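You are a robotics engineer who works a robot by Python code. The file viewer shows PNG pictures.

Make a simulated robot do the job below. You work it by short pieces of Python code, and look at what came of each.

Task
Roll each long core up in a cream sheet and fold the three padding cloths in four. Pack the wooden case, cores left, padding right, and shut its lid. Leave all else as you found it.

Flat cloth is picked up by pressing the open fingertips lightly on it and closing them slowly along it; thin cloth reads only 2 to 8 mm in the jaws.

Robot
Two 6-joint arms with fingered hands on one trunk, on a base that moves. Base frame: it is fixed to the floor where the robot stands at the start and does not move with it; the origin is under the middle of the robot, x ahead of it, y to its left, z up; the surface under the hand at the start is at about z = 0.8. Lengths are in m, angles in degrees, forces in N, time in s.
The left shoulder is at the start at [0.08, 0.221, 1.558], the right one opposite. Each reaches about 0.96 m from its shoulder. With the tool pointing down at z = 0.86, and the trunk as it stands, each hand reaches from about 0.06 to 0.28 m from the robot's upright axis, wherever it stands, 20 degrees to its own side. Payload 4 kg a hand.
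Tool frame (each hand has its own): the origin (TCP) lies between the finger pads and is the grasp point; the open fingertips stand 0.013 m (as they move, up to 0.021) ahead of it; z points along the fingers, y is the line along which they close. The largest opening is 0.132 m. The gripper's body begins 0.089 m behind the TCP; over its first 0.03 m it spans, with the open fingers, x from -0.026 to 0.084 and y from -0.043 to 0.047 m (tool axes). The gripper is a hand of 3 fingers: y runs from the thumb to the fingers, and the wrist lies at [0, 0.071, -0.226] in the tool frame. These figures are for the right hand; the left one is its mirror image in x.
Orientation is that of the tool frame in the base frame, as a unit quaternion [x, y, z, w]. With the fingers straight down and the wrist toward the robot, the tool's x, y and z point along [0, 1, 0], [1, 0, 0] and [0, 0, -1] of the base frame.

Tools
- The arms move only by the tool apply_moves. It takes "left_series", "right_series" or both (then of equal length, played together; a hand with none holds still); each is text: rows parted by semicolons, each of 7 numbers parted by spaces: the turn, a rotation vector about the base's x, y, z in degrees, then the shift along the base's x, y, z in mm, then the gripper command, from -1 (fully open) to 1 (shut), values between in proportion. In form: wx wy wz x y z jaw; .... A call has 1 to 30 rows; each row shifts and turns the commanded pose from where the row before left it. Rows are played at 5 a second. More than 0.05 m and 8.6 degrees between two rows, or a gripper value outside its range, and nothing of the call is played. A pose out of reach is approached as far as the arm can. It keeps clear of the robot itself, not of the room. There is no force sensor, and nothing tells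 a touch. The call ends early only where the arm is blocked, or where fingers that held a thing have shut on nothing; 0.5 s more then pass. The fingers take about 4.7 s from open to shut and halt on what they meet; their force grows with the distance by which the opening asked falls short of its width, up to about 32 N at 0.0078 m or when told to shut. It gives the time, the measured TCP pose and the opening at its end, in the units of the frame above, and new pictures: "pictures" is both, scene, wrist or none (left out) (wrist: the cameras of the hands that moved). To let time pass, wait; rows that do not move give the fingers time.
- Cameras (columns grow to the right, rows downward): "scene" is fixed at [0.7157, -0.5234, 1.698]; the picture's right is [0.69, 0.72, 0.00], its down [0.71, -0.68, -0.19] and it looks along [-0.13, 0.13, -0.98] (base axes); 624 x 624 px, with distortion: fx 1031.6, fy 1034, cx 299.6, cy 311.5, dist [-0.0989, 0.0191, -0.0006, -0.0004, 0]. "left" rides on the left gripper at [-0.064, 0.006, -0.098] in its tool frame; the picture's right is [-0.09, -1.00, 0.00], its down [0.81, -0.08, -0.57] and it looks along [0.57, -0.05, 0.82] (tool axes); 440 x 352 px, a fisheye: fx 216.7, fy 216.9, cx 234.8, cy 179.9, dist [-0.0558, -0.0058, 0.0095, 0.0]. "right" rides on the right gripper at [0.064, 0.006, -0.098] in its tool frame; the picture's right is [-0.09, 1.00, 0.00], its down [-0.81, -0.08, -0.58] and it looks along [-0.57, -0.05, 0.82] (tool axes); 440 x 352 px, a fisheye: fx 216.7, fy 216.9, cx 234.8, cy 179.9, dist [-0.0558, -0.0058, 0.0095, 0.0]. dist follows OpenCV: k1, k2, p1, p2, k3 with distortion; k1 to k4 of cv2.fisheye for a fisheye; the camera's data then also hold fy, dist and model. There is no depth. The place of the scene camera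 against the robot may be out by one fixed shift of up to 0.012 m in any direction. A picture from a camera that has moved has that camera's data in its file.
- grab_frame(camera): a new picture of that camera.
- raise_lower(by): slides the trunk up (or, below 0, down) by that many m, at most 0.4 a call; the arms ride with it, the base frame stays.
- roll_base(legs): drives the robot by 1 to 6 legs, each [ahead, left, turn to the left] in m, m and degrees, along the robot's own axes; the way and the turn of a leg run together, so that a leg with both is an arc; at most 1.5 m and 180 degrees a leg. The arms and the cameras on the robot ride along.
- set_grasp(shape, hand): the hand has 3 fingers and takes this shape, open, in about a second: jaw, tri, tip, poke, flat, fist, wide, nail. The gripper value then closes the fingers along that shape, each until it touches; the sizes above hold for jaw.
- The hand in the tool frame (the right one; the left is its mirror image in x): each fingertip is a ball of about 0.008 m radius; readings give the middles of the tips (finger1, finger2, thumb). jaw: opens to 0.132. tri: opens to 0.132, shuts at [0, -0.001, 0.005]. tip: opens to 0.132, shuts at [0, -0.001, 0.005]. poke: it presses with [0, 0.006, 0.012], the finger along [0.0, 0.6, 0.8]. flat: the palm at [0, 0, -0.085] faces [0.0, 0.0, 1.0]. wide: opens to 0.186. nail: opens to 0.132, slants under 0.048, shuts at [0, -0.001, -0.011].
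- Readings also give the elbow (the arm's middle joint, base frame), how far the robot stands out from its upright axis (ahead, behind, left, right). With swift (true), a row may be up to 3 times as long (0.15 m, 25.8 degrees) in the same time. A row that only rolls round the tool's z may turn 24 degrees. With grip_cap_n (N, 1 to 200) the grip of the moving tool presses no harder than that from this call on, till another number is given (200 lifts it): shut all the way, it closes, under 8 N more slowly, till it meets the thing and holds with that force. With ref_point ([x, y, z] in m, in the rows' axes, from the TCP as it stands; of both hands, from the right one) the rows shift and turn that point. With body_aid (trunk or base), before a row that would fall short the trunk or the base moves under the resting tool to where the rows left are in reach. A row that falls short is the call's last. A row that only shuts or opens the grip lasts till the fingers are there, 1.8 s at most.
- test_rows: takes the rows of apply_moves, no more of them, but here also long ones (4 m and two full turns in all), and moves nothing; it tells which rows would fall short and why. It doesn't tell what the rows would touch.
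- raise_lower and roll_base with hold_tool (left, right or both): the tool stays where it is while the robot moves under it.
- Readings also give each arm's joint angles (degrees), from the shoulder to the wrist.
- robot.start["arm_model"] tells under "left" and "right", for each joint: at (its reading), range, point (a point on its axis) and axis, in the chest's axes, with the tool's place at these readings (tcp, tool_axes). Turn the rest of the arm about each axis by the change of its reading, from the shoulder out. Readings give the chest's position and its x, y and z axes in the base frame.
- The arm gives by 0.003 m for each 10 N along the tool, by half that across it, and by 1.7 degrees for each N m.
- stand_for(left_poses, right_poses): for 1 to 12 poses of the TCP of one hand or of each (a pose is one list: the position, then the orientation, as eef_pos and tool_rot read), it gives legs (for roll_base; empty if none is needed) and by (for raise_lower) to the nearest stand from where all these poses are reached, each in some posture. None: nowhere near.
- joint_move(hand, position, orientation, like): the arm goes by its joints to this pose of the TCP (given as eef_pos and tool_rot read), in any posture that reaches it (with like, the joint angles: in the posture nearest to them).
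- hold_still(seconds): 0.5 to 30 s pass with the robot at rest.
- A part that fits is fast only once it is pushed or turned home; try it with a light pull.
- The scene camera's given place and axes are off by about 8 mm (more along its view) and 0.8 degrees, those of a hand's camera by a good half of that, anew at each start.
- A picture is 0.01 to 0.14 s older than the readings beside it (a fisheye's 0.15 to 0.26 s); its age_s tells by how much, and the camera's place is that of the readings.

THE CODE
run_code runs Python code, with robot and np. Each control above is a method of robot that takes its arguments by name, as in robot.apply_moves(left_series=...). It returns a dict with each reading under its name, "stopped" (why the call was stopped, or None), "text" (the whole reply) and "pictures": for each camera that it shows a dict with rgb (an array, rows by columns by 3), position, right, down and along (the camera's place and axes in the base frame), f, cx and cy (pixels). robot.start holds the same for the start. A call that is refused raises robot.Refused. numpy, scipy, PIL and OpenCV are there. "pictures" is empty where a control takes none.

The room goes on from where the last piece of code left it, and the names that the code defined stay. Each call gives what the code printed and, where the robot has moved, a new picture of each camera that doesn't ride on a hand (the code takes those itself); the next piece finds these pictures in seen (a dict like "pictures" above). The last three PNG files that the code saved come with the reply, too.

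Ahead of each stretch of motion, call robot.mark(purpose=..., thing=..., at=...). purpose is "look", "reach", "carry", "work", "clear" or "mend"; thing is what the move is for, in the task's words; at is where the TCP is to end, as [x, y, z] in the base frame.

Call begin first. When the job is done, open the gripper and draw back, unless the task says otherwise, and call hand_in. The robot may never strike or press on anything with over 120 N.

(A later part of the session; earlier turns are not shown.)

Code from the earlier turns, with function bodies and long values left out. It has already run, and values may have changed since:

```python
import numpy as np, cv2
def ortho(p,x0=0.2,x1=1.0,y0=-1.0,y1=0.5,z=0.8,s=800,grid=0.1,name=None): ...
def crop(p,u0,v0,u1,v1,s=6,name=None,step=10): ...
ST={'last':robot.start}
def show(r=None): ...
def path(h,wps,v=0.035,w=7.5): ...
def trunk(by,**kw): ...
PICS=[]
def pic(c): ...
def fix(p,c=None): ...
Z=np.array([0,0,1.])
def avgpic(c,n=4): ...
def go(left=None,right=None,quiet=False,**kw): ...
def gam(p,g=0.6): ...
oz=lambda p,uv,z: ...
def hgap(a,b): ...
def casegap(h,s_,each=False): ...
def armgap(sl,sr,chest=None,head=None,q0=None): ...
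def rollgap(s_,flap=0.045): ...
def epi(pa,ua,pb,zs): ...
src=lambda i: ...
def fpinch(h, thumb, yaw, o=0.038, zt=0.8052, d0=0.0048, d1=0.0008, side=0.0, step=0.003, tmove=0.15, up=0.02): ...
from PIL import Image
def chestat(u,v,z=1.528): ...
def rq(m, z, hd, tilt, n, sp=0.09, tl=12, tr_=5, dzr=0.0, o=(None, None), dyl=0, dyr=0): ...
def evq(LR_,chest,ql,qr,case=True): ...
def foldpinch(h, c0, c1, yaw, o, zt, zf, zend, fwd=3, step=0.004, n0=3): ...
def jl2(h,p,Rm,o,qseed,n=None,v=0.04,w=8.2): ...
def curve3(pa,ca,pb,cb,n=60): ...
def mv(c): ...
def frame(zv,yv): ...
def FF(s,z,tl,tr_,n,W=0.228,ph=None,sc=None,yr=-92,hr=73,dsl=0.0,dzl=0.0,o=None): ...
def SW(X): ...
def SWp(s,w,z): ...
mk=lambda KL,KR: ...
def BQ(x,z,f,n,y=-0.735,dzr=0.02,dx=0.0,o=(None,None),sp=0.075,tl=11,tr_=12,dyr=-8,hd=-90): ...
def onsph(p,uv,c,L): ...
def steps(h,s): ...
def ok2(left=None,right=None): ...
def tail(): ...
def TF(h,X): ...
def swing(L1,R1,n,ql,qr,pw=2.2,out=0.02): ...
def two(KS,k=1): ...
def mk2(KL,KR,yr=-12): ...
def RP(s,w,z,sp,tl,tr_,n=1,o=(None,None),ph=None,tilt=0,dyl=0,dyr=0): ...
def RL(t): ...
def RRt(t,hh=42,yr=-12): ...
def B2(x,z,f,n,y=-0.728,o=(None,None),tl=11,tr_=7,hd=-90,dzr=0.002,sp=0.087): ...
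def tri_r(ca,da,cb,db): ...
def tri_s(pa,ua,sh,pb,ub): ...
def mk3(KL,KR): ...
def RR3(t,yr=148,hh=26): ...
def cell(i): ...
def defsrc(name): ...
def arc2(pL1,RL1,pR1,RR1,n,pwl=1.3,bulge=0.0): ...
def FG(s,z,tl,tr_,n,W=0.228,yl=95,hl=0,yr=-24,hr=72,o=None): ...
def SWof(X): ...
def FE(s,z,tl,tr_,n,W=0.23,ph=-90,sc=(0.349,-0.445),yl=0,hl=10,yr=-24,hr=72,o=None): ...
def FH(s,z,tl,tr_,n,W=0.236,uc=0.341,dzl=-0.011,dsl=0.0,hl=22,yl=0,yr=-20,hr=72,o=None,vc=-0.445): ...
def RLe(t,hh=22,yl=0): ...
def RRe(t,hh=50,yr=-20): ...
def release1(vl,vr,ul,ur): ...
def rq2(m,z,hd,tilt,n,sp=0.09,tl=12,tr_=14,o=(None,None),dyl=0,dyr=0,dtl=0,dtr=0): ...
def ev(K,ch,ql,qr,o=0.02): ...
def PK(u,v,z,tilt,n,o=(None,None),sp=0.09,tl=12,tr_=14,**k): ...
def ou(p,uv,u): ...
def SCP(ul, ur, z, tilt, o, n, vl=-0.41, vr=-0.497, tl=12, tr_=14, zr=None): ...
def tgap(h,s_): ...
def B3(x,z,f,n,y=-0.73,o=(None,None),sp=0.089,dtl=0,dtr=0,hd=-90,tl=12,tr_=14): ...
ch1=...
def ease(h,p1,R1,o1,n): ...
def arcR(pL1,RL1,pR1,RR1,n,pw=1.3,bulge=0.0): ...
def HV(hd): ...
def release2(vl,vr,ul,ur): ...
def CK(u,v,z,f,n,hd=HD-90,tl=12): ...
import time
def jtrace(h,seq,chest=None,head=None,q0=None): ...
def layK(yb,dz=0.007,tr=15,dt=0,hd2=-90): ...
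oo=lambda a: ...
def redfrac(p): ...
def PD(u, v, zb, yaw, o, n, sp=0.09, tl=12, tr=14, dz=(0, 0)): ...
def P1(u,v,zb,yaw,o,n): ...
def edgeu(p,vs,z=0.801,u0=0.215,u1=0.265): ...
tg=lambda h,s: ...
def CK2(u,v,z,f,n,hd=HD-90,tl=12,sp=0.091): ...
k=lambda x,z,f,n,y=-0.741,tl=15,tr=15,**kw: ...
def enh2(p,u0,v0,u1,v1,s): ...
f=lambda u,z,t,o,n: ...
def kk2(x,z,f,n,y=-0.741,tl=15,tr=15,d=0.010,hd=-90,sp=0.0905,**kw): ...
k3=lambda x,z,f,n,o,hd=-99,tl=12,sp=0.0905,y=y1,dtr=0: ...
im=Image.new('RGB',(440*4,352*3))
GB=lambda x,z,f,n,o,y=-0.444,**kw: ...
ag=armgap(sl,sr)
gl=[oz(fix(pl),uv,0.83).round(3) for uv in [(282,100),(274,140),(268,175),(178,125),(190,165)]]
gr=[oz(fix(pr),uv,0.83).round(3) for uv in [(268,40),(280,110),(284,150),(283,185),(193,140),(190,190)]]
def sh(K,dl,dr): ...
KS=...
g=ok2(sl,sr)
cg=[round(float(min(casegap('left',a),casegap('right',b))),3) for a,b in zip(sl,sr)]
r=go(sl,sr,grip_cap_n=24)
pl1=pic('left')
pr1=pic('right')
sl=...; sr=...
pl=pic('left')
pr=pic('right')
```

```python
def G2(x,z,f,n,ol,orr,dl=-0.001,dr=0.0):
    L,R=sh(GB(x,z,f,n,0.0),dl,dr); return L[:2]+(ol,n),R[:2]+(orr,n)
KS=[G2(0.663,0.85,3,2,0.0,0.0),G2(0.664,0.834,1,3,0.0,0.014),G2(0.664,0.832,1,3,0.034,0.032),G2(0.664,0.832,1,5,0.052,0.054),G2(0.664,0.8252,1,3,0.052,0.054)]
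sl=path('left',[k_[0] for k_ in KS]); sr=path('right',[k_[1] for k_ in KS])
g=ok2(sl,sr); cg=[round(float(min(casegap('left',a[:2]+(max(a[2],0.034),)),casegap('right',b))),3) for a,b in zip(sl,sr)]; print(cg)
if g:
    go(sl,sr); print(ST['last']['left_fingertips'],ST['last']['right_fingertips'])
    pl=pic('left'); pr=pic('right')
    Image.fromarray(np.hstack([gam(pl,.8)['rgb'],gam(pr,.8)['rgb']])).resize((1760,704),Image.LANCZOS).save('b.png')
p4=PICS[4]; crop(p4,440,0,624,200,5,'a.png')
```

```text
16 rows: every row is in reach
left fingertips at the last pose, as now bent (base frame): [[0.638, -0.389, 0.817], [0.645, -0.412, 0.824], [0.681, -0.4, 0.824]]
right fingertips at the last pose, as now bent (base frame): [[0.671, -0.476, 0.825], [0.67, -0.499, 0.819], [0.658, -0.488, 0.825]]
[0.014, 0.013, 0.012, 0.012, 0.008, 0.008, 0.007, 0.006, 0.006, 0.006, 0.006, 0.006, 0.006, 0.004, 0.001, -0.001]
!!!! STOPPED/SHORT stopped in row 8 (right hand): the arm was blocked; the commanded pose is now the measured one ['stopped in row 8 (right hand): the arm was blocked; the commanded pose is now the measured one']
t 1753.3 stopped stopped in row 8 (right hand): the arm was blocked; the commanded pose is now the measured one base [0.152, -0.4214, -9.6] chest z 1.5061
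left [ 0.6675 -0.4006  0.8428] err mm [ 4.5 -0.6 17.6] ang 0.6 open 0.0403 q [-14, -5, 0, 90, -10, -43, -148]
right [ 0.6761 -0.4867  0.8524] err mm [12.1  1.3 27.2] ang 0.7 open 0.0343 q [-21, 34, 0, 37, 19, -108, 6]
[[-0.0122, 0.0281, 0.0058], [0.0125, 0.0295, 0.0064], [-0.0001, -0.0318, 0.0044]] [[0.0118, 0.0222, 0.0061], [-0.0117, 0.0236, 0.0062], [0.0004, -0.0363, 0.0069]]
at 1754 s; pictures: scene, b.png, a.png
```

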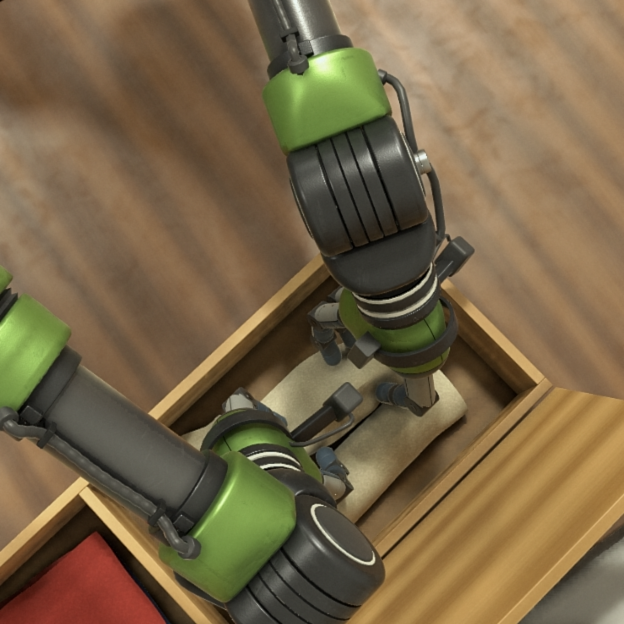

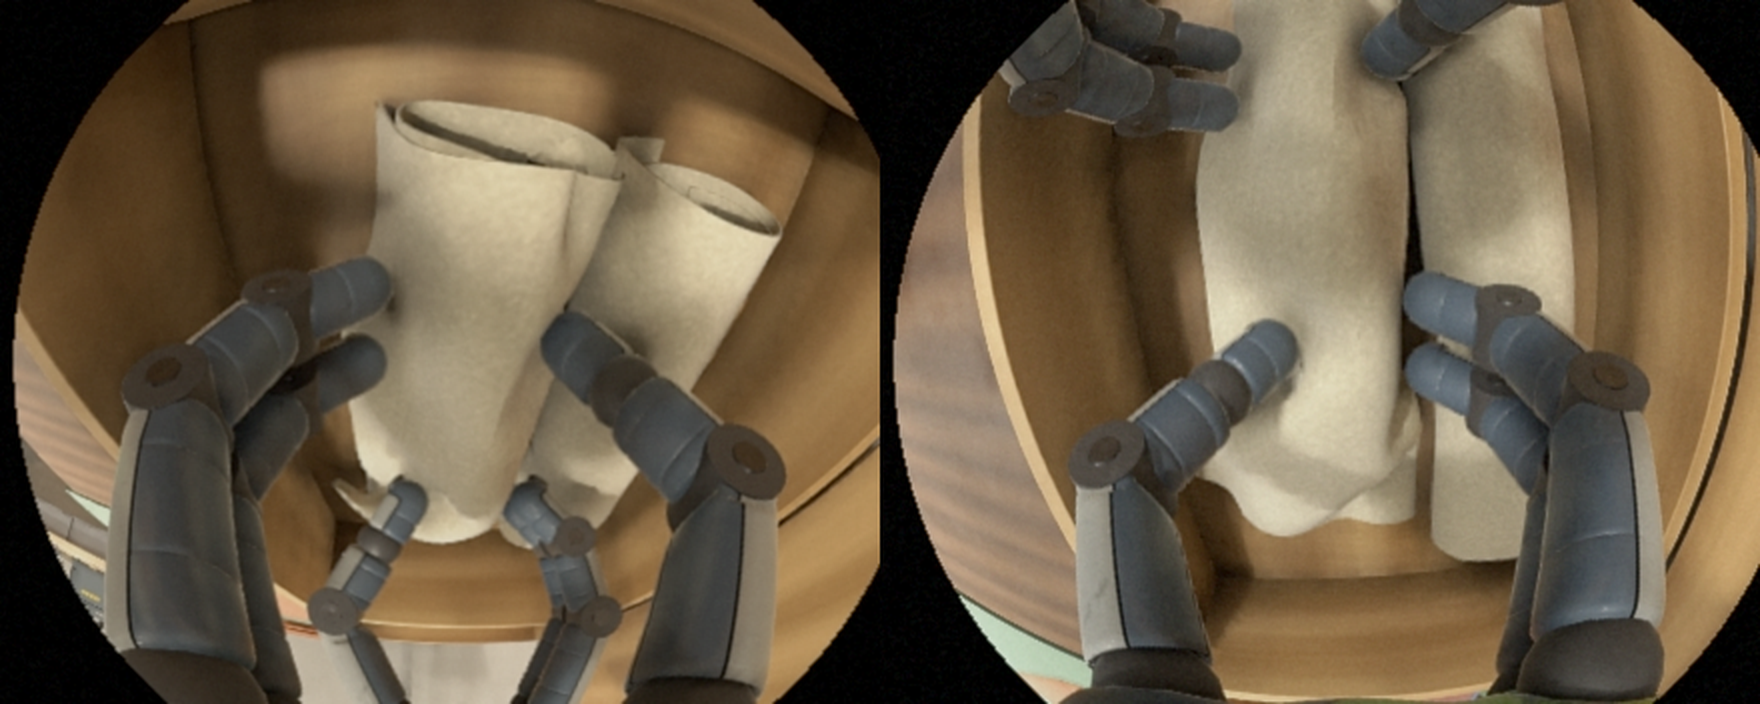

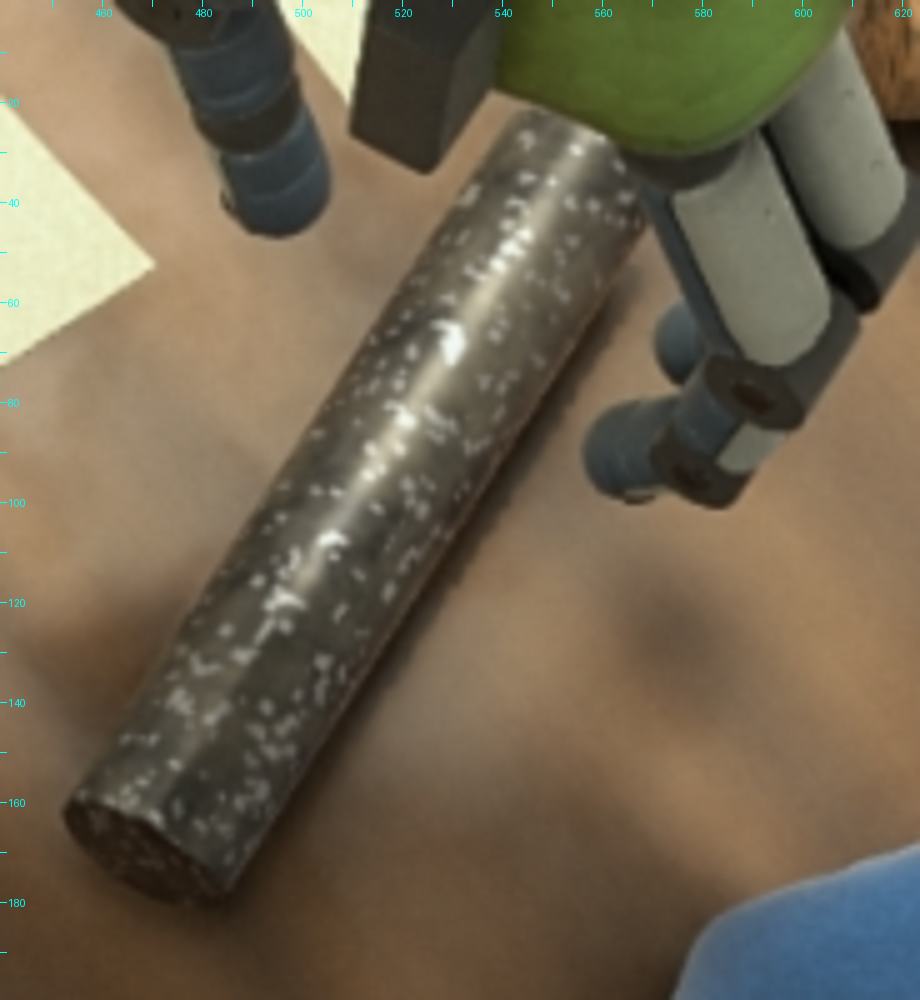

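```python
print(ST['last']['text'][:400])
psn=avgpic('scene',3); pso=[p for p in PICS if p['cam']=='scene'][-2]
def shift_at(a,b,c,r=14):
    A=cv2.cvtColor(a['rgb'],cv2.COLOR_RGB2GRAY).astype(np.float32); B=cv2.cvtColor(b['rgb'],cv2.COLOR_RGB2GRAY).astype(np.float32)
    t=A[c[1]-r:c[1]+r,c[0]-r:c[0]+r]; w=B[max(c[1]-r-15,0):c[1]+r+15,max(c[0]-r-15,0):c[0]+r+15]; m=cv2.matchTemplate(w,t,cv2.TM_CCOEFF_NORMED); j,i=np.unravel_index(m.argmax(),m.shape); return i-15,j-15,round(float(m.max()),2)
for c in ((86,491),(548,385),(595,545)): print(c,shift_at(pso,psn,c))
print('core',oz(fix(p4),(467,172),0.816).round(3),oz(fix(PICS[3]),(217,187),0.82).round(3),oz(fix(PICS[3]),(199,33),0.825).round(3))
sl,sr=two([G2(0.668,0.862,5,2,0.046,0.044),G2(0.664,0.89,14,4,0.066,0.066)])
if ok2(sl,sr):
    go(sl,sr); time.sleep(0.3)
    pl=avgpic('left',3); pr=avgpic('right',3)
    Image.fromarray(np.hstack([gam(pl,.8)['rgb'],gam(pr,.8)['rgb']])).resize((1760,704),Image.LANCZOS).save('b.png')
```

```text
time_s: 1753.3
left_eef_pos: [0.6675, -0.4006, 0.8428]
left_tool_rot: [0.704, -0.702, 0.085, 0.068]
left_opening: 0.0403
left_shape: jaw
left_fingertips: [[-0.0122, 0.0281, 0.0058], [0.0125, 0.0295, 0.0064], [-0.0001, -0.0318, 0.0044]]
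left_joint angles: [-13.6, -4.6, 0.0, 89.8, -9.7, -43.0, -147.6]
left_elbow: [0.277, -0.219, 1.129]
right_eef_pos: [0.6761, -0.4867, 0.8524]
right_tool_rot: [0.702,
(86, 491) (np.int64(-2), np.int64(-1), 0.83)
(548, 385) (np.int64(-1), np.int64(-1), 0.98)
(595, 545) (np.int64(-2), np.int64(1), 1.0)
core [ 0.601 -0.211  0.816] [ 0.587 -0.216  0.82 ] [ 0.554 -0.055  0.825]
6 rows: every row is in reach
left fingertips at the last pose, as now bent (base frame): [[0.639, -0.389, 0.877], [0.638, -0.413, 0.882], [0.689, -0.401, 0.893]]
right fingertips at the last pose, as now bent (base frame): [[0.684, -0.475, 0.893], [0.687, -0.498, 0.888], [0.64, -0.487, 0.881]]
t 1755.8 stopped None base [0.1517, -0.4214, -9.6] chest z 1.507
left [ 0.6616 -0.3999  0.8901] err mm [-1.4  0.1  0.1] ang 0.3 open 0.0653 q [-18, -12, 0, 101, -22, -37, -139]
right [ 0.6626 -0.4881  0.8906] err mm [-1.4 -0.1  0.6] ang 0.1 open 0.065 q [-22, 18, 0, 72, 18, -112, 10]
at 1756 s; pictures: scene, b.png
```

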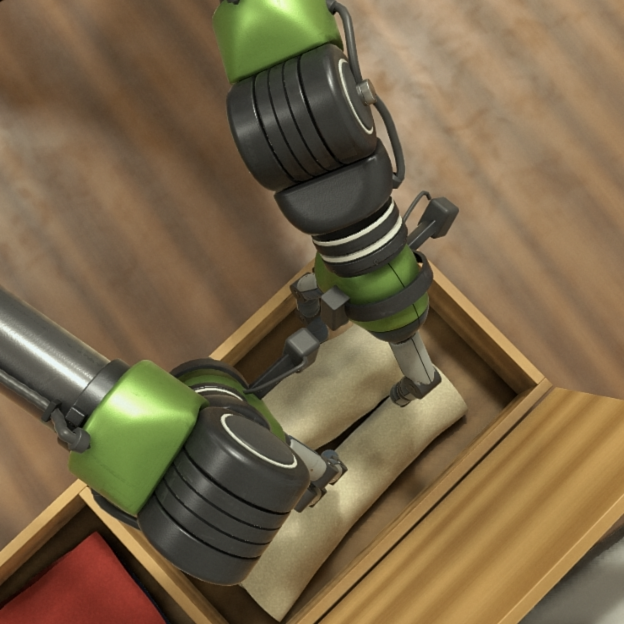

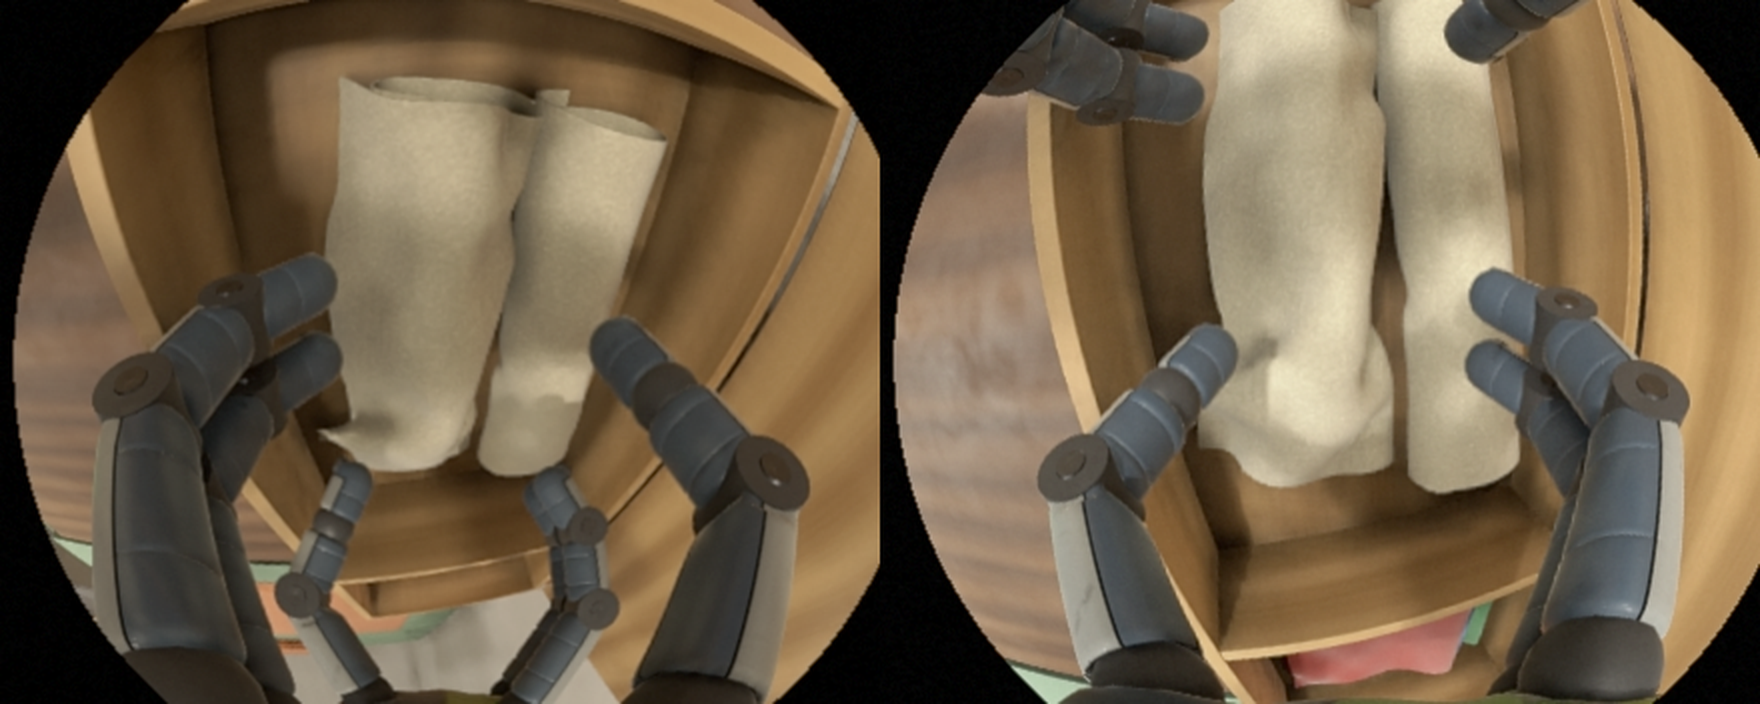

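```python
a=ortho(fix(gam(pl,.8)),0.58,0.79,-0.62,-0.33,z=0.83,s=3000,grid=.02); b=ortho(fix(gam(pr,.8)),0.58,0.79,-0.62,-0.33,z=0.83,s=3000,grid=.02)
im=Image.new('RGB',(a.width*2,a.height)); im.paste(a,(0,0)); im.paste(b,(a.width,0)); im.save('a.png')
ch1=np.array(ST['last']['chest position'])
for dc in (0,-0.012):
    for K in (G2(0.662,0.86,4,1,0.06,0.06),G2(0.662,0.825,-1,1,0.06,0.06),G2(0.663,0.825,0,1,0.034,0.034)): ev(K,ch1+[0,0,dc],ST['last']['left_joint angles'],ST['last']['right_joint angles'],o=K[0][2])
```

```text
Traceback (most recent call last):
  File "code676", line 2, in <module>
    im=Image.new('RGB',(a.width*2,a.height)); im.paste(a,(0,0)); im.paste(b,(a.width,0)); im.save('a.png')
                        ^^^^^^^
AttributeError: 'numpy.ndarray' object has no attribute 'width'
at 1756 s; pictures: none, as the robot has not moved
```

```python
Image.fromarray(np.hstack([a,b])).save('a.png')
ch1=np.array(ST['last']['chest position'])
for dc in (0,-0.012):
    for K in (G2(0.662,0.86,4,1,0.06,0.06),G2(0.662,0.825,-1,1,0.06,0.06),G2(0.663,0.825,0,1,0.034,0.034)): ev(K,ch1+[0,0,dc],ST['last']['left_joint angles'],ST['last']['right_joint angles'],o=K[0][2])
```

```text
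[-15, -6, 0, 93, -12, -43, -146] 0.000 [-21, 28, 0, 49, 19, -111, 7] 0.000 gap 0.019 case 0.006 0.005
[-13, -2, 0, 84, -9, -42, -148] 0.000 [-21, 46, 0, 8, 18, -94, 1] 0.003 gap 0.019 case 0.000 -0.001
[-14, -3, 0, 85, -10, -41, -147] 0.000 [-21, 44, 0, 12, 18, -95, 1] 0.001 gap 0.019 case -0.000 -0.001
[-15, -6, 0, 95, -12, -45, -146] 0.000 [-21, 27, 0, 52, 19, -113, 8] 0.000 gap 0.019 case 0.006 0.005
[-13, -3, 0, 87, -9, -44, -148] 0.000 [-21, 39, 0, 24, 18, -103, 3] 0.000 gap 0.019 case 0.000 -0.001
[-14, -3, 0, 87, -9, -43, -148] 0.000 [-21, 37, 0, 28, 18, -104, 4] 0.000 gap 0.019 case -0.000 -0.001
at 1756 s; pictures: a.png
```

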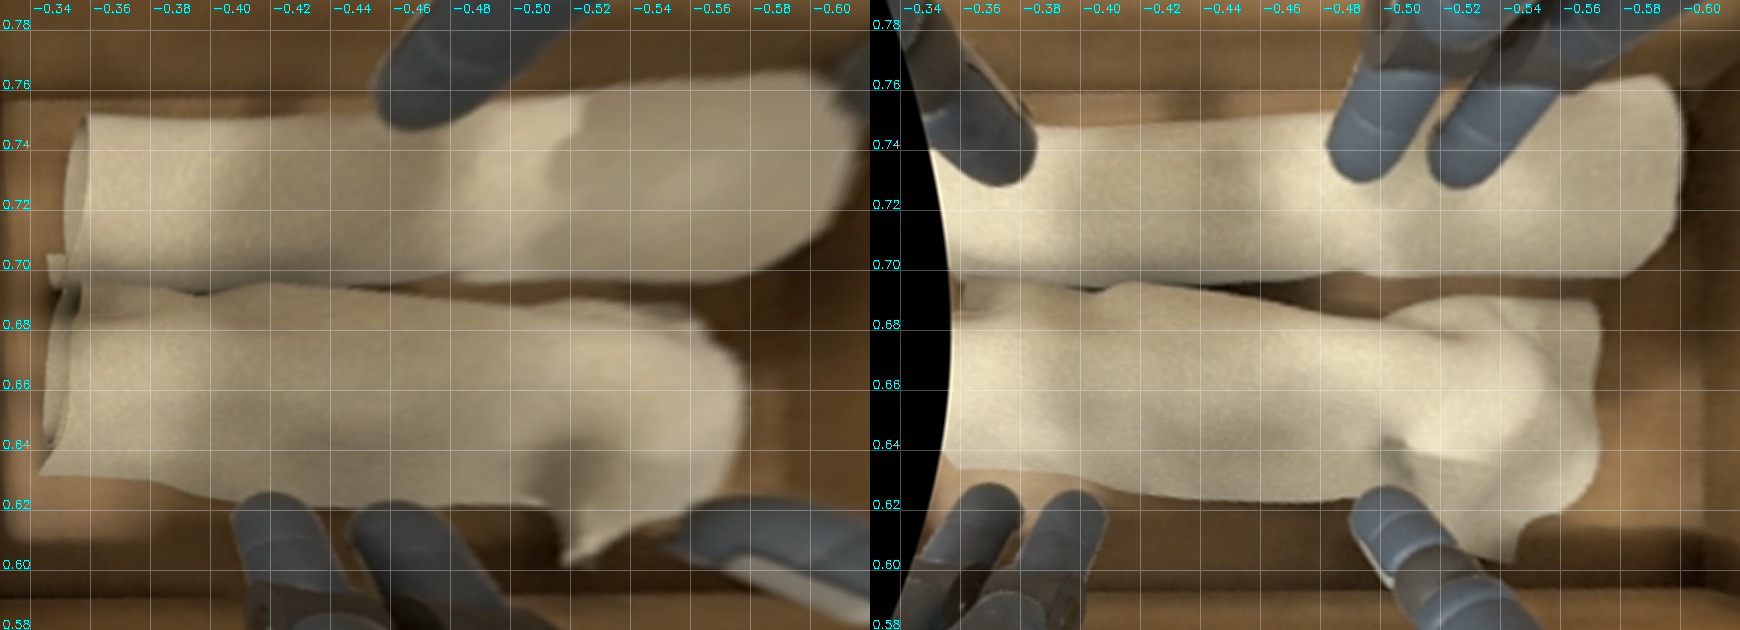

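```python
trunk(-0.014)
def G3(x,z,f,n,o,dl=0.0,dr=0.0,y=-0.444): return sh(B3(x,z,f,n,y=y,tl=11,tr_=13,sp=0.088,o=oo(o)),dl,dr)
KS=[G3(0.661,0.858,6,2,0.06),G3(0.660,0.84,1,3,0.06),G3(0.660,0.8258,-1,4,0.06)]
sl,sr=two(KS); g=ok2(sl,sr); ag=armgap(sl,sr); print(ag.min(),[round(float(min(casegap('left',a),casegap('right',b))),4) for a,b in zip(sl,sr)])
if g and ag.min()>0.011:
    r=go(sl,sr); print(ST['last']['left_fingertips'],ST['last']['right_fingertips'])
    pl=pic('left'); pr=pic('right')
    Image.fromarray(np.hstack([gam(pl,.8)['rgb'],gam(pr,.8)['rgb']])).resize((1760,704),Image.LANCZOS).save('b.png')
```

```text
t 1756.6 stopped None base [0.1517, -0.4214, -9.6] chest z 1.4933
left [ 0.6621 -0.3998  0.8766] err mm [0. 0. 0.] ang 0.0 open 0.0653 q [-18, -12, 0, 101, -22, -37, -139]
right [ 0.6622 -0.4879  0.8772] err mm [0. 0. 0.] ang 0.0 open 0.065 q [-22, 18, 0, 72, 18, -113, 10]
9 rows: every row is in reach
left fingertips at the last pose, as now bent (base frame): [[0.62, -0.39, 0.819], [0.619, -0.413, 0.824], [0.702, -0.401, 0.821]]
right fingertips at the last pose, as now bent (base frame): [[0.7, -0.475, 0.821], [0.7, -0.498, 0.816], [0.618, -0.488, 0.822]]
0.015 [0.0023, 0.003, 0.0028, 0.0018, 0.0024, 0.0016, 0.0009, 0.0009, -0.0004]
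t 1759.0 stopped None base [0.1517, -0.4214, -9.6] chest z 1.4936
left [ 0.6591 -0.4002  0.8264] err mm [-0.9 -0.2  0.6] ang 0.2 open 0.0593 q [-14, -4, 0, 89, -10, -45, -148]
right [ 0.6608 -0.4879  0.8268] err mm [0.8 0.1 1. ] ang 0.6 open 0.0593 q [-22, 34, 0, 35, 18, -107, 6]
[[-0.0121, 0.0368, 0.0046], [0.0123, 0.0372, 0.0045], [0.0, -0.0379, 0.0032]] [[0.0115, 0.0383, 0.0047], [-0.0116, 0.0368, 0.0049], [-0.0008, -0.039, 0.0045]]
at 1759 s; pictures: scene, b.png
```

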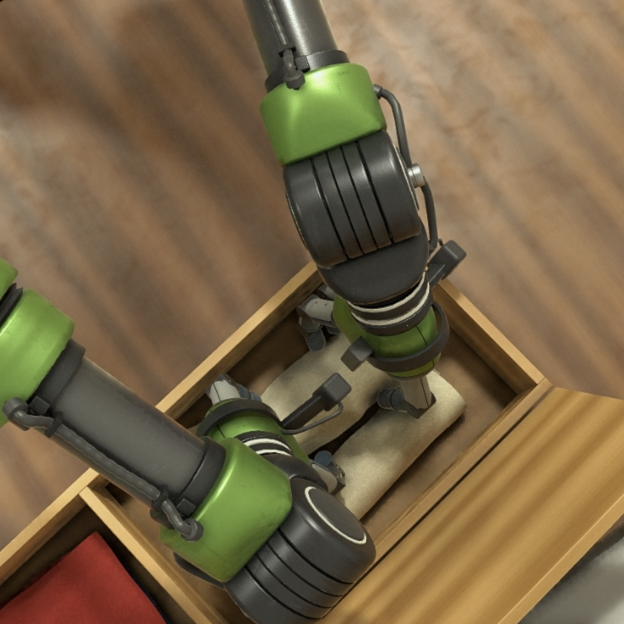

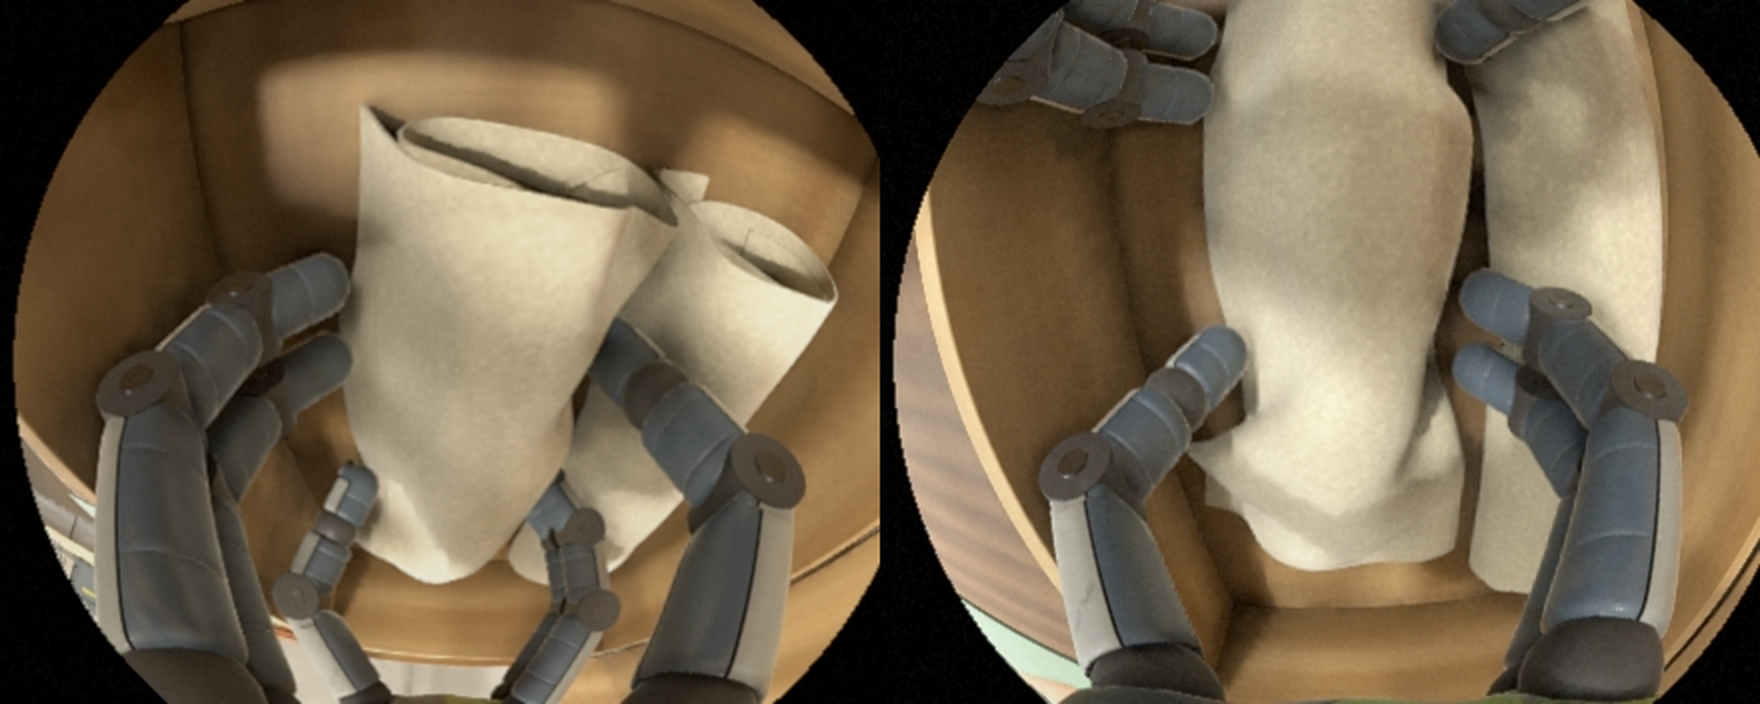

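```python
KS=[G3(0.659,0.8245,0,6,0.034),G3(0.659,0.8245,0,7,0.0),G3(0.659,0.8245,0,2,0.0)]
sl=path('left',[k_[0] for k_ in KS]); sr=path('right',[k_[1] for k_ in KS])
if ok2(sl,sr):
    r=go(sl,sr,grip_cap_n=20); print(ST['last']['left_fingertips'],ST['last']['right_fingertips'])
    pl1=pic('left'); pr1=pic('right')
    if not r['bad']:
        sl,sr=two([G3(0.659,0.842,1,4,0.0)]); go(sl,sr)
    pl=pic('left'); pr=pic('right')
    Image.fromarray(np.vstack([np.hstack([gam(pl1,.8)['rgb'],gam(pr1,.8)['rgb']]),np.hstack([gam(pl,.8)['rgb'],gam(pr,.8)['rgb']])])).resize((1760,1408),Image.LANCZOS).save('b.png')
```

```text
15 rows: every row is in reach
left fingertips at the last pose, as now bent (base frame): [[0.621, -0.39, 0.817], [0.621, -0.413, 0.822], [0.697, -0.401, 0.821]]
right fingertips at the last pose, as now bent (base frame): [[0.697, -0.475, 0.822], [0.696, -0.499, 0.816], [0.62, -0.488, 0.82]]
t 1763.4 stopped None base [0.1517, -0.4214, -9.6] chest z 1.4935
left [ 0.6581 -0.4002  0.8257] err mm [-0.9 -0.2  1.2] ang 0.4 open 0.0347 q [-14, -4, 0, 89, -10, -45, -147]
right [ 0.6592 -0.4879  0.8241] err mm [ 0.2  0.1 -0.4] ang 0.3 open 0.0218 q [-22, 33, 0, 37, 18, -107, 6]
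[[-0.0121, 0.0255, 0.0049], [0.012, 0.0229, 0.0033], [-0.0004, -0.0226, 0.0017]] [[0.0113, 0.0191, 0.0051], [-0.0119, 0.0142, 0.0038], [0.0, -0.0135, 0.0008]]
t 1766.3 stopped None base [0.1517, -0.4214, -9.6] chest z 1.4935
left [ 0.6582 -0.4005  0.8417] err mm [-0.8 -0.5 -0.3] ang 0.5 open 0.0331 q [-15, -6, 0, 93, -11, -46, -146]
right [ 0.6588 -0.4882  0.8405] err mm [-0.2 -0.2 -1.5] ang 0.3 open 0.0184 q [-22, 29, 0, 46, 19, -112, 8]
at 1768 s; pictures: scene, b.png
```

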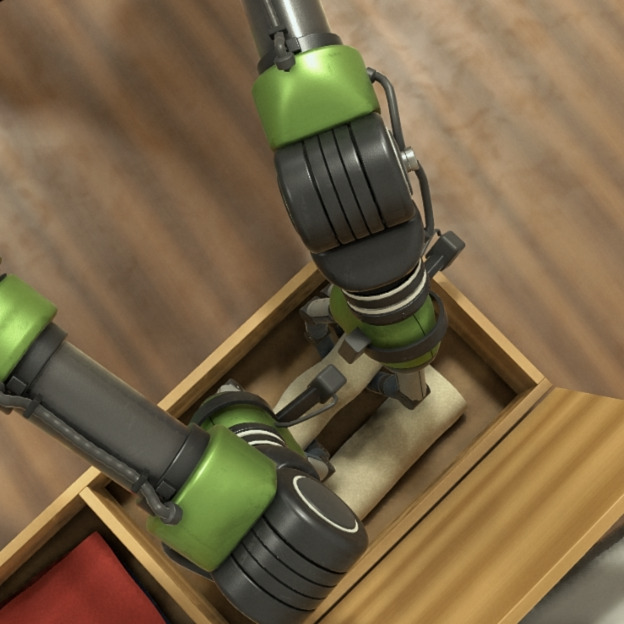

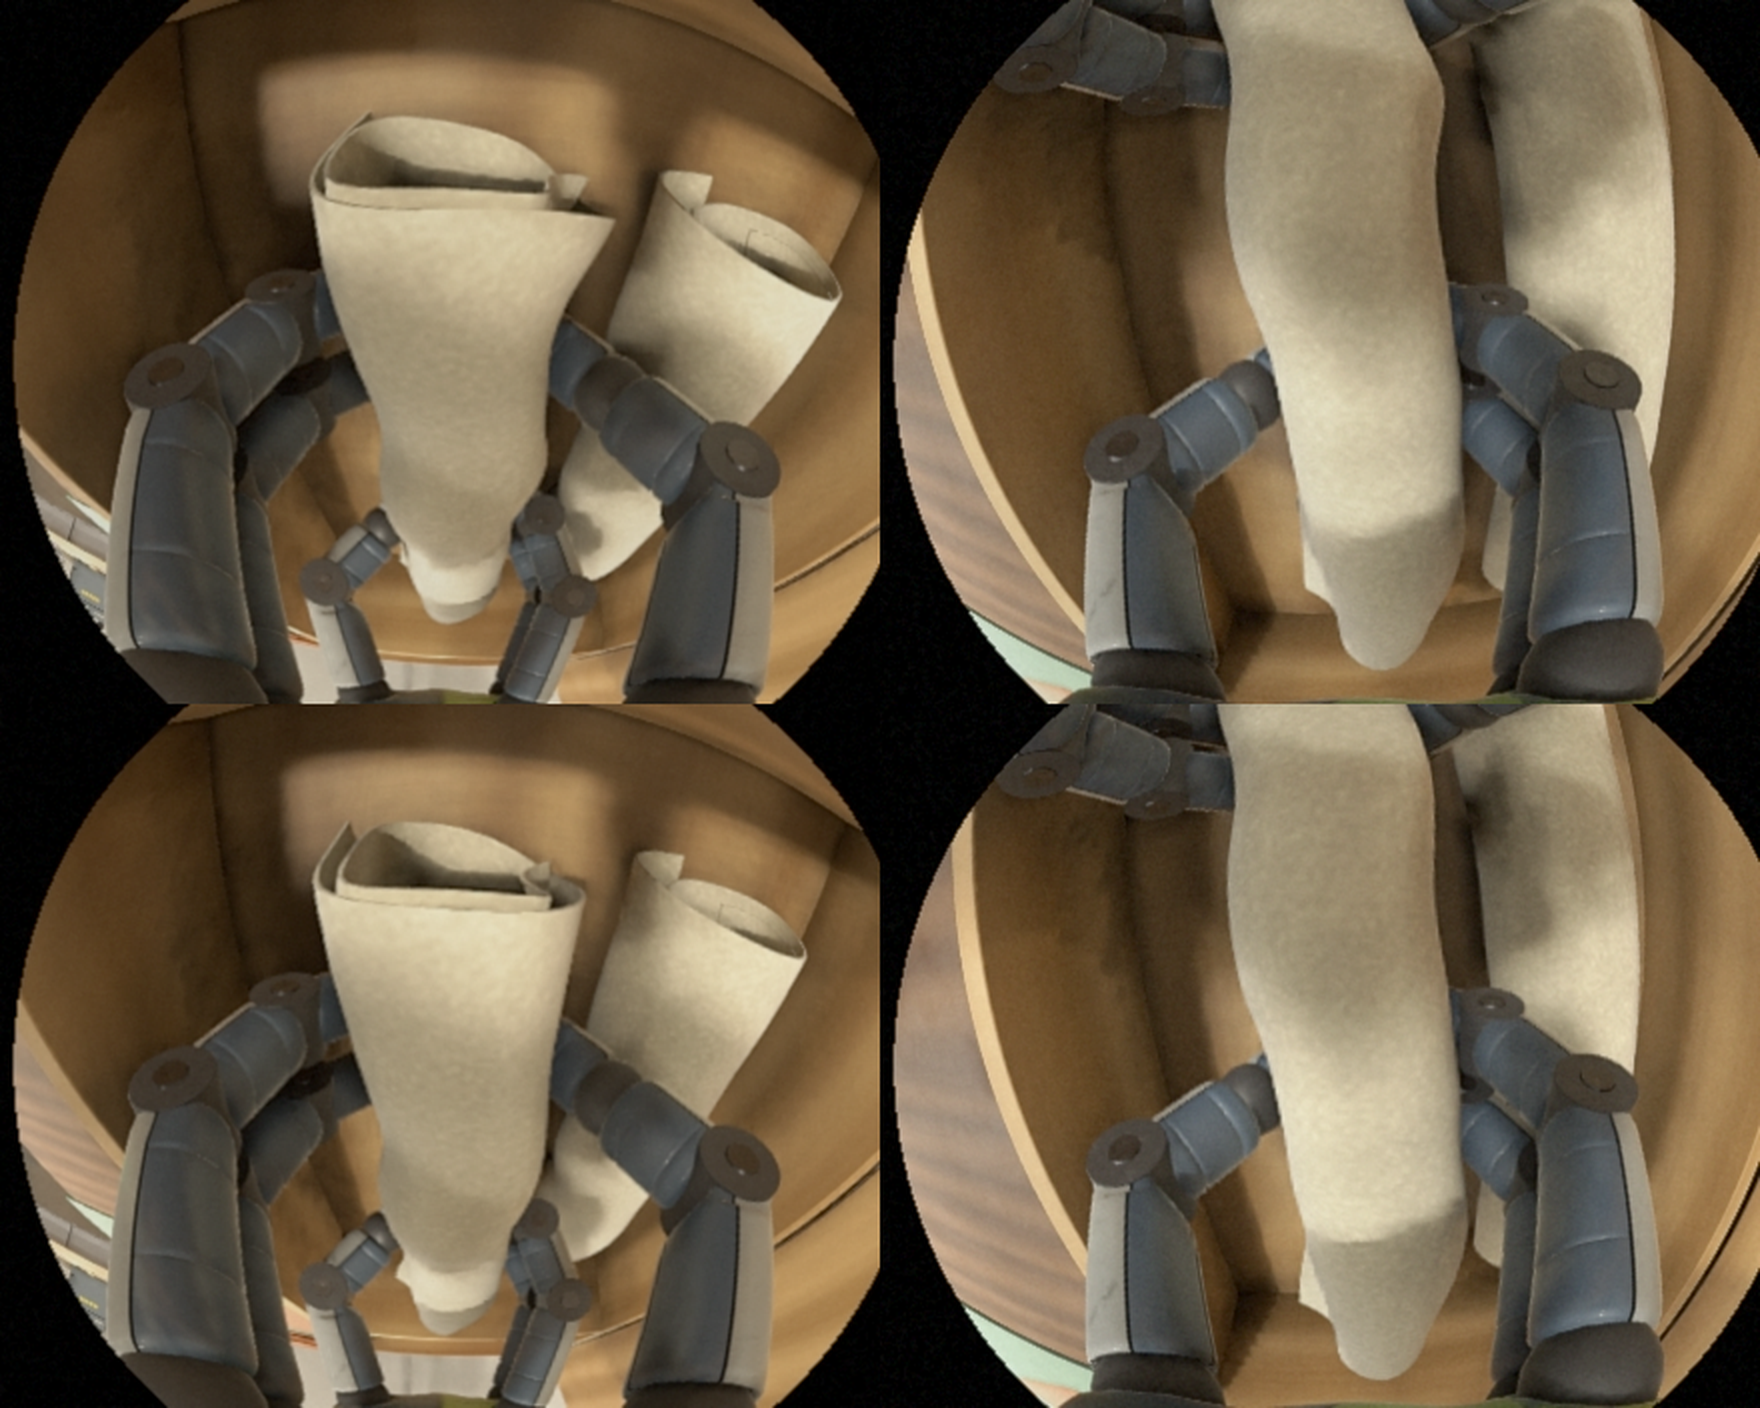

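```python
def G4(x,z,f,n,d=0.006,y=-0.444,hd=-90):
    L,R=B3(x,z,f,n,y=y,tl=11,tr_=13,sp=0.088,o=oo(0.0),hd=hd); return (L[0]-d/2*Z,)+L[1:],(R[0]+d/2*Z,)+R[1:]
sl,sr=two([G4(0.661,0.862,9,3),G4(0.66,0.888,19,3)])
if ok2(sl,sr):
    r=go(sl,sr); print(ST['last']['left_fingertips'],ST['last']['right_fingertips'])
    if not r['bad'] and ST['last']['left_opening']>0.015:
        trunk(0.03)
    pl=pic('left'); pr=pic('right')
    Image.fromarray(np.hstack([gam(pl,.8)['rgb'],gam(pr,.8)['rgb']])).resize((1760,704),Image.LANCZOS).save('b.png')
```

```text
6 rows: every row is in reach
left fingertips at the last pose, as now bent (base frame): [[0.639, -0.39, 0.871], [0.639, -0.413, 0.877], [0.682, -0.401, 0.89]]
right fingertips at the last pose, as now bent (base frame): [[0.676, -0.475, 0.894], [0.67, -0.499, 0.889], [0.65, -0.488, 0.886]]
t 1774.1 stopped None base [0.1517, -0.4214, -9.6] chest z 1.4935
left [ 0.6599 -0.4005  0.885 ] err mm [-0.1 -0.5  0. ] ang 0.5 open 0.0326 q [-20, -14, 0, 102, -32, -33, -130]
right [ 0.6603 -0.488   0.8893] err mm [ 0.3  0.  -1.7] ang 0.3 open 0.0152 q [-24, 14, 0, 79, 16, -112, 11]
[[-0.0127, 0.0248, 0.0063], [0.0122, 0.0232, 0.0042], [-0.0004, -0.0226, 0.0017]] [[0.0117, 0.0163, 0.0043], [-0.0119, 0.0095, 0.0015], [0.0001, -0.0113, 0.0021]]
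t 1775.4 stopped None base [0.1517, -0.4214, -9.6] chest z 1.5234
left [ 0.6594 -0.4002  0.9147] err mm [0. 0. 0.] ang 0.0 open 0.0324 q [-20, -14, 0, 102, -32, -33, -130]
right [ 0.66   -0.4878  0.9187] err mm [0. 0. 0.] ang 0.0 open 0.0152 q [-24, 14, 0, 79, 16, -112, 10]
at 1777 s; pictures: scene, b.png
```

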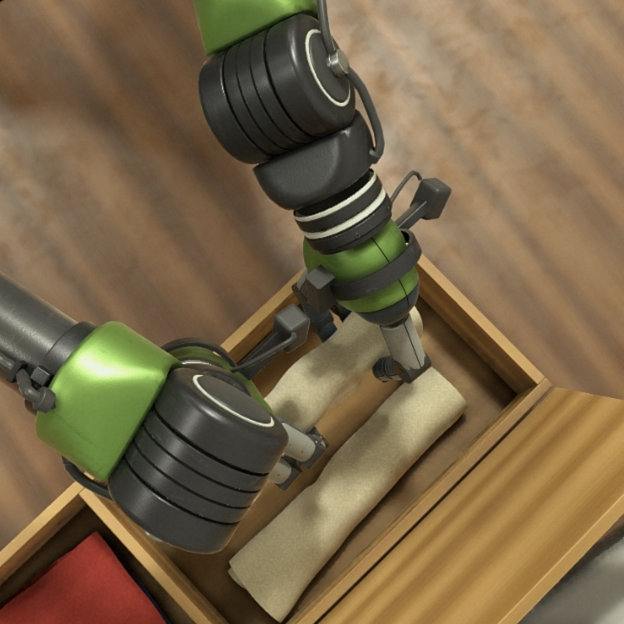

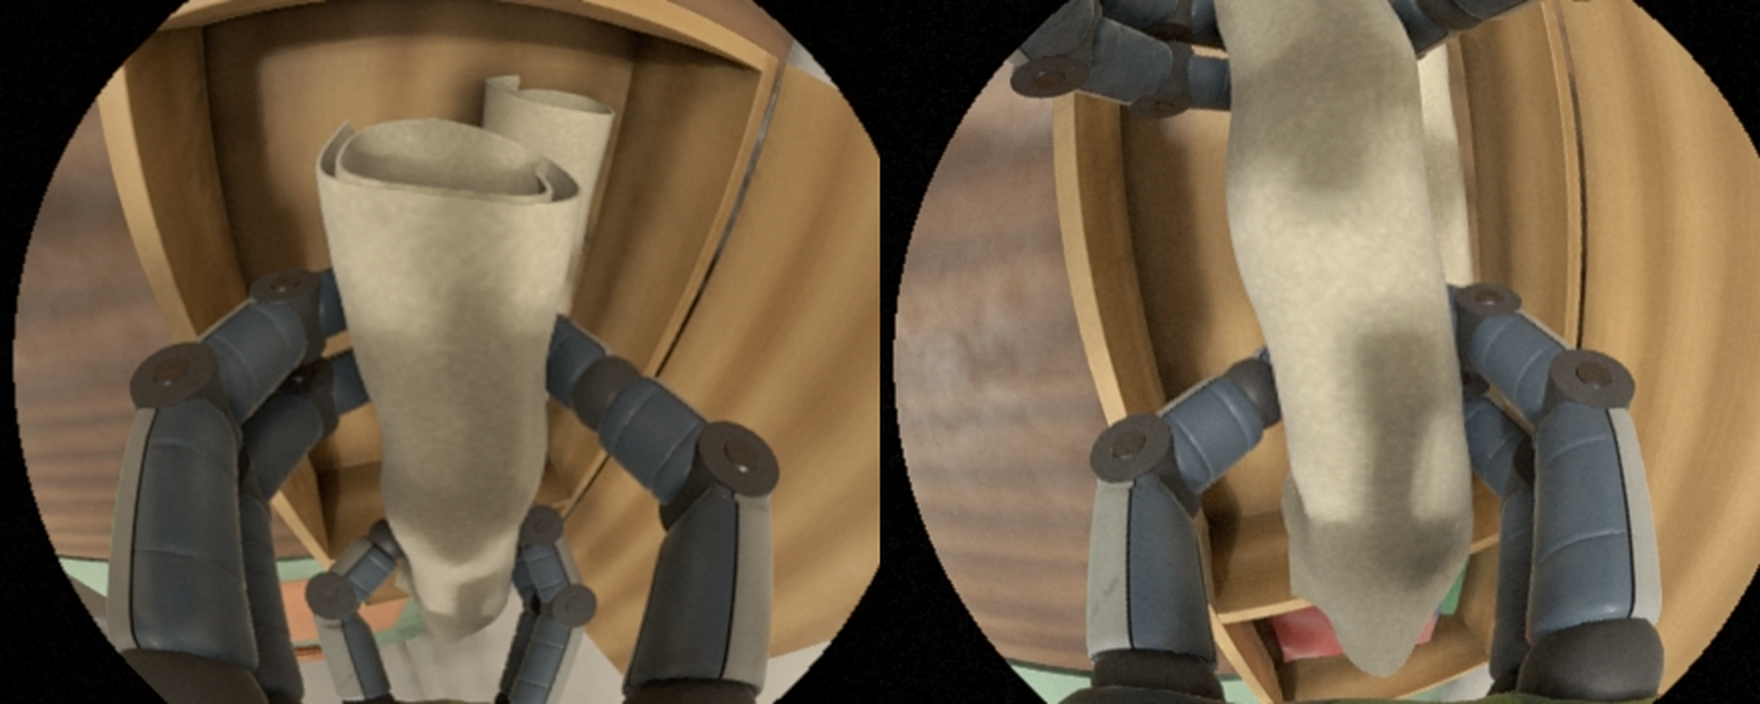

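```python
PLh=pl
KS=[G4(0.668,0.885,17,3,y=-0.45),G4(0.672,0.852,12,3,y=-0.453,d=0.003),G4(0.668,0.836,9,3,y=-0.453,d=0.0),G4(0.663,0.8285,6,3,y=-0.453,d=-0.001)]
sl,sr=two(KS)
cgs=[round(float(min(casegap('left',a[:2]+(0.033,)),casegap('right',b[:2]+(0.018,)))),4) for a,b in zip(sl,sr)]; print(cgs)
for dc in (0,-0.02):
    for K in KS[1:]+[G3(0.664,0.829,3,1,0.048,y=-0.453)]: ev(K,np.array(ST['last']['chest position'])+[0,0,dc],ST['last']['left_joint angles'],ST['last']['right_joint angles'],o=K[0][2] or 0.03)
```

```text
[0.0294, 0.026, 0.0227, 0.0193, 0.0156, 0.0142, 0.0132, 0.0115, 0.0077, 0.0051, 0.0032, 0.0013]
[-18, -6, 0, 87, -27, -32, -132] 0.000 [-21, 24, 0, 52, 16, -103, 5] 0.000 gap 0.015 case 0.016 0.015
[-18, -5, 0, 84, -24, -32, -135] 0.000 [-21, 28, 0, 42, 16, -100, 4] 0.000 gap 0.015 case 0.007 0.009
[-17, -4, 0, 82, -20, -34, -137] 0.000 [-21, 32, 0, 34, 16, -99, 3] 0.000 gap 0.015 case 0.001 0.003
[-16, -3, 0, 82, -16, -37, -141] 0.000 [-20, 38, 0, 22, 17, -96, 2] 0.000 gap 0.015 case 0.002 0.004
[-18, -7, 0, 91, -25, -35, -135] 0.000 [-21, 23, 0, 58, 16, -107, 6] 0.000 gap 0.015 case 0.016 0.015
[-18, -6, 0, 88, -22, -36, -137] 0.000 [-21, 26, 0, 50, 16, -105, 6] 0.000 gap 0.015 case 0.007 0.009
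[-17, -5, 0, 87, -19, -38, -139] 0.000 [-21, 29, 0, 43, 17, -104, 5] 0.000 gap 0.015 case 0.001 0.003
[-16, -3, 0, 86, -15, -41, -143] 0.000 [-20, 33, 0, 36, 17, -104, 4] 0.000 gap 0.015 case 0.002 0.004
at 1777 s; pictures: none, as the robot has not moved
```

```python
for n in ['G4','G3','two','ok2','go','casegap','armgap','fork','hand_on_handle','lidgap','lidp','lidang','pic']:
    try: print(defsrc(n))
    except Exception as e: print(n,e)
show()
```

```text
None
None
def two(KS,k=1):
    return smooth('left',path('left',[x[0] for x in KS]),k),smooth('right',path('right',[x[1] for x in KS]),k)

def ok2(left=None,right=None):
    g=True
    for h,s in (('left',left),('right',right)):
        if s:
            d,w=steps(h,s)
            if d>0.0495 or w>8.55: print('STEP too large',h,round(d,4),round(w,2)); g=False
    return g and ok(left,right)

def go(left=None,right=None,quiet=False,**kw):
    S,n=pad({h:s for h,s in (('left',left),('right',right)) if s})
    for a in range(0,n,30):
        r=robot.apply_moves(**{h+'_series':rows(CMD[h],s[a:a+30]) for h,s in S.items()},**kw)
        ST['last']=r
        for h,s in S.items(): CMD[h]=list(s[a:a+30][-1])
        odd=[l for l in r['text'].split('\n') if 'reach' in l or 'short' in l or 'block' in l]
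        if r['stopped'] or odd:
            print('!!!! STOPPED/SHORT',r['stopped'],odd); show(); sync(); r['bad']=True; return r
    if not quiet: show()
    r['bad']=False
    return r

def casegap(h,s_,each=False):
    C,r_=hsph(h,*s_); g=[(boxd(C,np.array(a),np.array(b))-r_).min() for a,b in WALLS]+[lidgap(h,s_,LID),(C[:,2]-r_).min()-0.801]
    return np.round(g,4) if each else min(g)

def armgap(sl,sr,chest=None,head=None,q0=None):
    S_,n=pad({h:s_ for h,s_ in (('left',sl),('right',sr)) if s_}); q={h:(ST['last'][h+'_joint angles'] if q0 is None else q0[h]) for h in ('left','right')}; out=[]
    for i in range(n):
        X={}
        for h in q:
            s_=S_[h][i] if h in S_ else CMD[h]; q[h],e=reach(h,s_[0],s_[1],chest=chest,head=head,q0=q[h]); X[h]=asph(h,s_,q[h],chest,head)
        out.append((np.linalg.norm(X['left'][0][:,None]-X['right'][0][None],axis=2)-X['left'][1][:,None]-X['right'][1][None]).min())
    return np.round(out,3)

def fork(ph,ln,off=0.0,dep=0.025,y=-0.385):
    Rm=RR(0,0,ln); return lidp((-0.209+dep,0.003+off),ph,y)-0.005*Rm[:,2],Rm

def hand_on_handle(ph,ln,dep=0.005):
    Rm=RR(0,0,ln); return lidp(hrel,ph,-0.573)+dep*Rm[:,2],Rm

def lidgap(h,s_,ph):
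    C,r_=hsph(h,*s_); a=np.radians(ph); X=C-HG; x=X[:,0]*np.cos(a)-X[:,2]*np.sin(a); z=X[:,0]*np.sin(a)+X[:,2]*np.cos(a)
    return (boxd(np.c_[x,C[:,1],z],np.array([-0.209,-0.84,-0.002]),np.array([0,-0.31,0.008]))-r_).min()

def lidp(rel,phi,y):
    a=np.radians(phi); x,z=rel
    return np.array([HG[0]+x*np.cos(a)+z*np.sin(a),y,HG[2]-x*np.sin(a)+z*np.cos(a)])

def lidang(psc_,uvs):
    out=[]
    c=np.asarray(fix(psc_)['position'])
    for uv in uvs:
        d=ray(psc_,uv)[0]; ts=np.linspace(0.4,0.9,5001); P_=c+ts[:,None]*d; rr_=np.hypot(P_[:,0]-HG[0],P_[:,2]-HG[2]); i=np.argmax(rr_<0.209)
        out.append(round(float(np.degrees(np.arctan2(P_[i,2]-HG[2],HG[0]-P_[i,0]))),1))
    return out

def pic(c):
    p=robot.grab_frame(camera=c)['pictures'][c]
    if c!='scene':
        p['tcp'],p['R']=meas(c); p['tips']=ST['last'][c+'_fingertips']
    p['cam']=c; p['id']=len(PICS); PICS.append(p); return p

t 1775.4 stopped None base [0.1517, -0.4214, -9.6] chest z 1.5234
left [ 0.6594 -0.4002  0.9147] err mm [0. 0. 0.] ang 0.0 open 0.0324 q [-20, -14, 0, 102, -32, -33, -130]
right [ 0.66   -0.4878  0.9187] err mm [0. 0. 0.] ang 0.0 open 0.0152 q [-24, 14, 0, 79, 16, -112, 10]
at 1777 s; pictures: none, as the robot has not moved
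```

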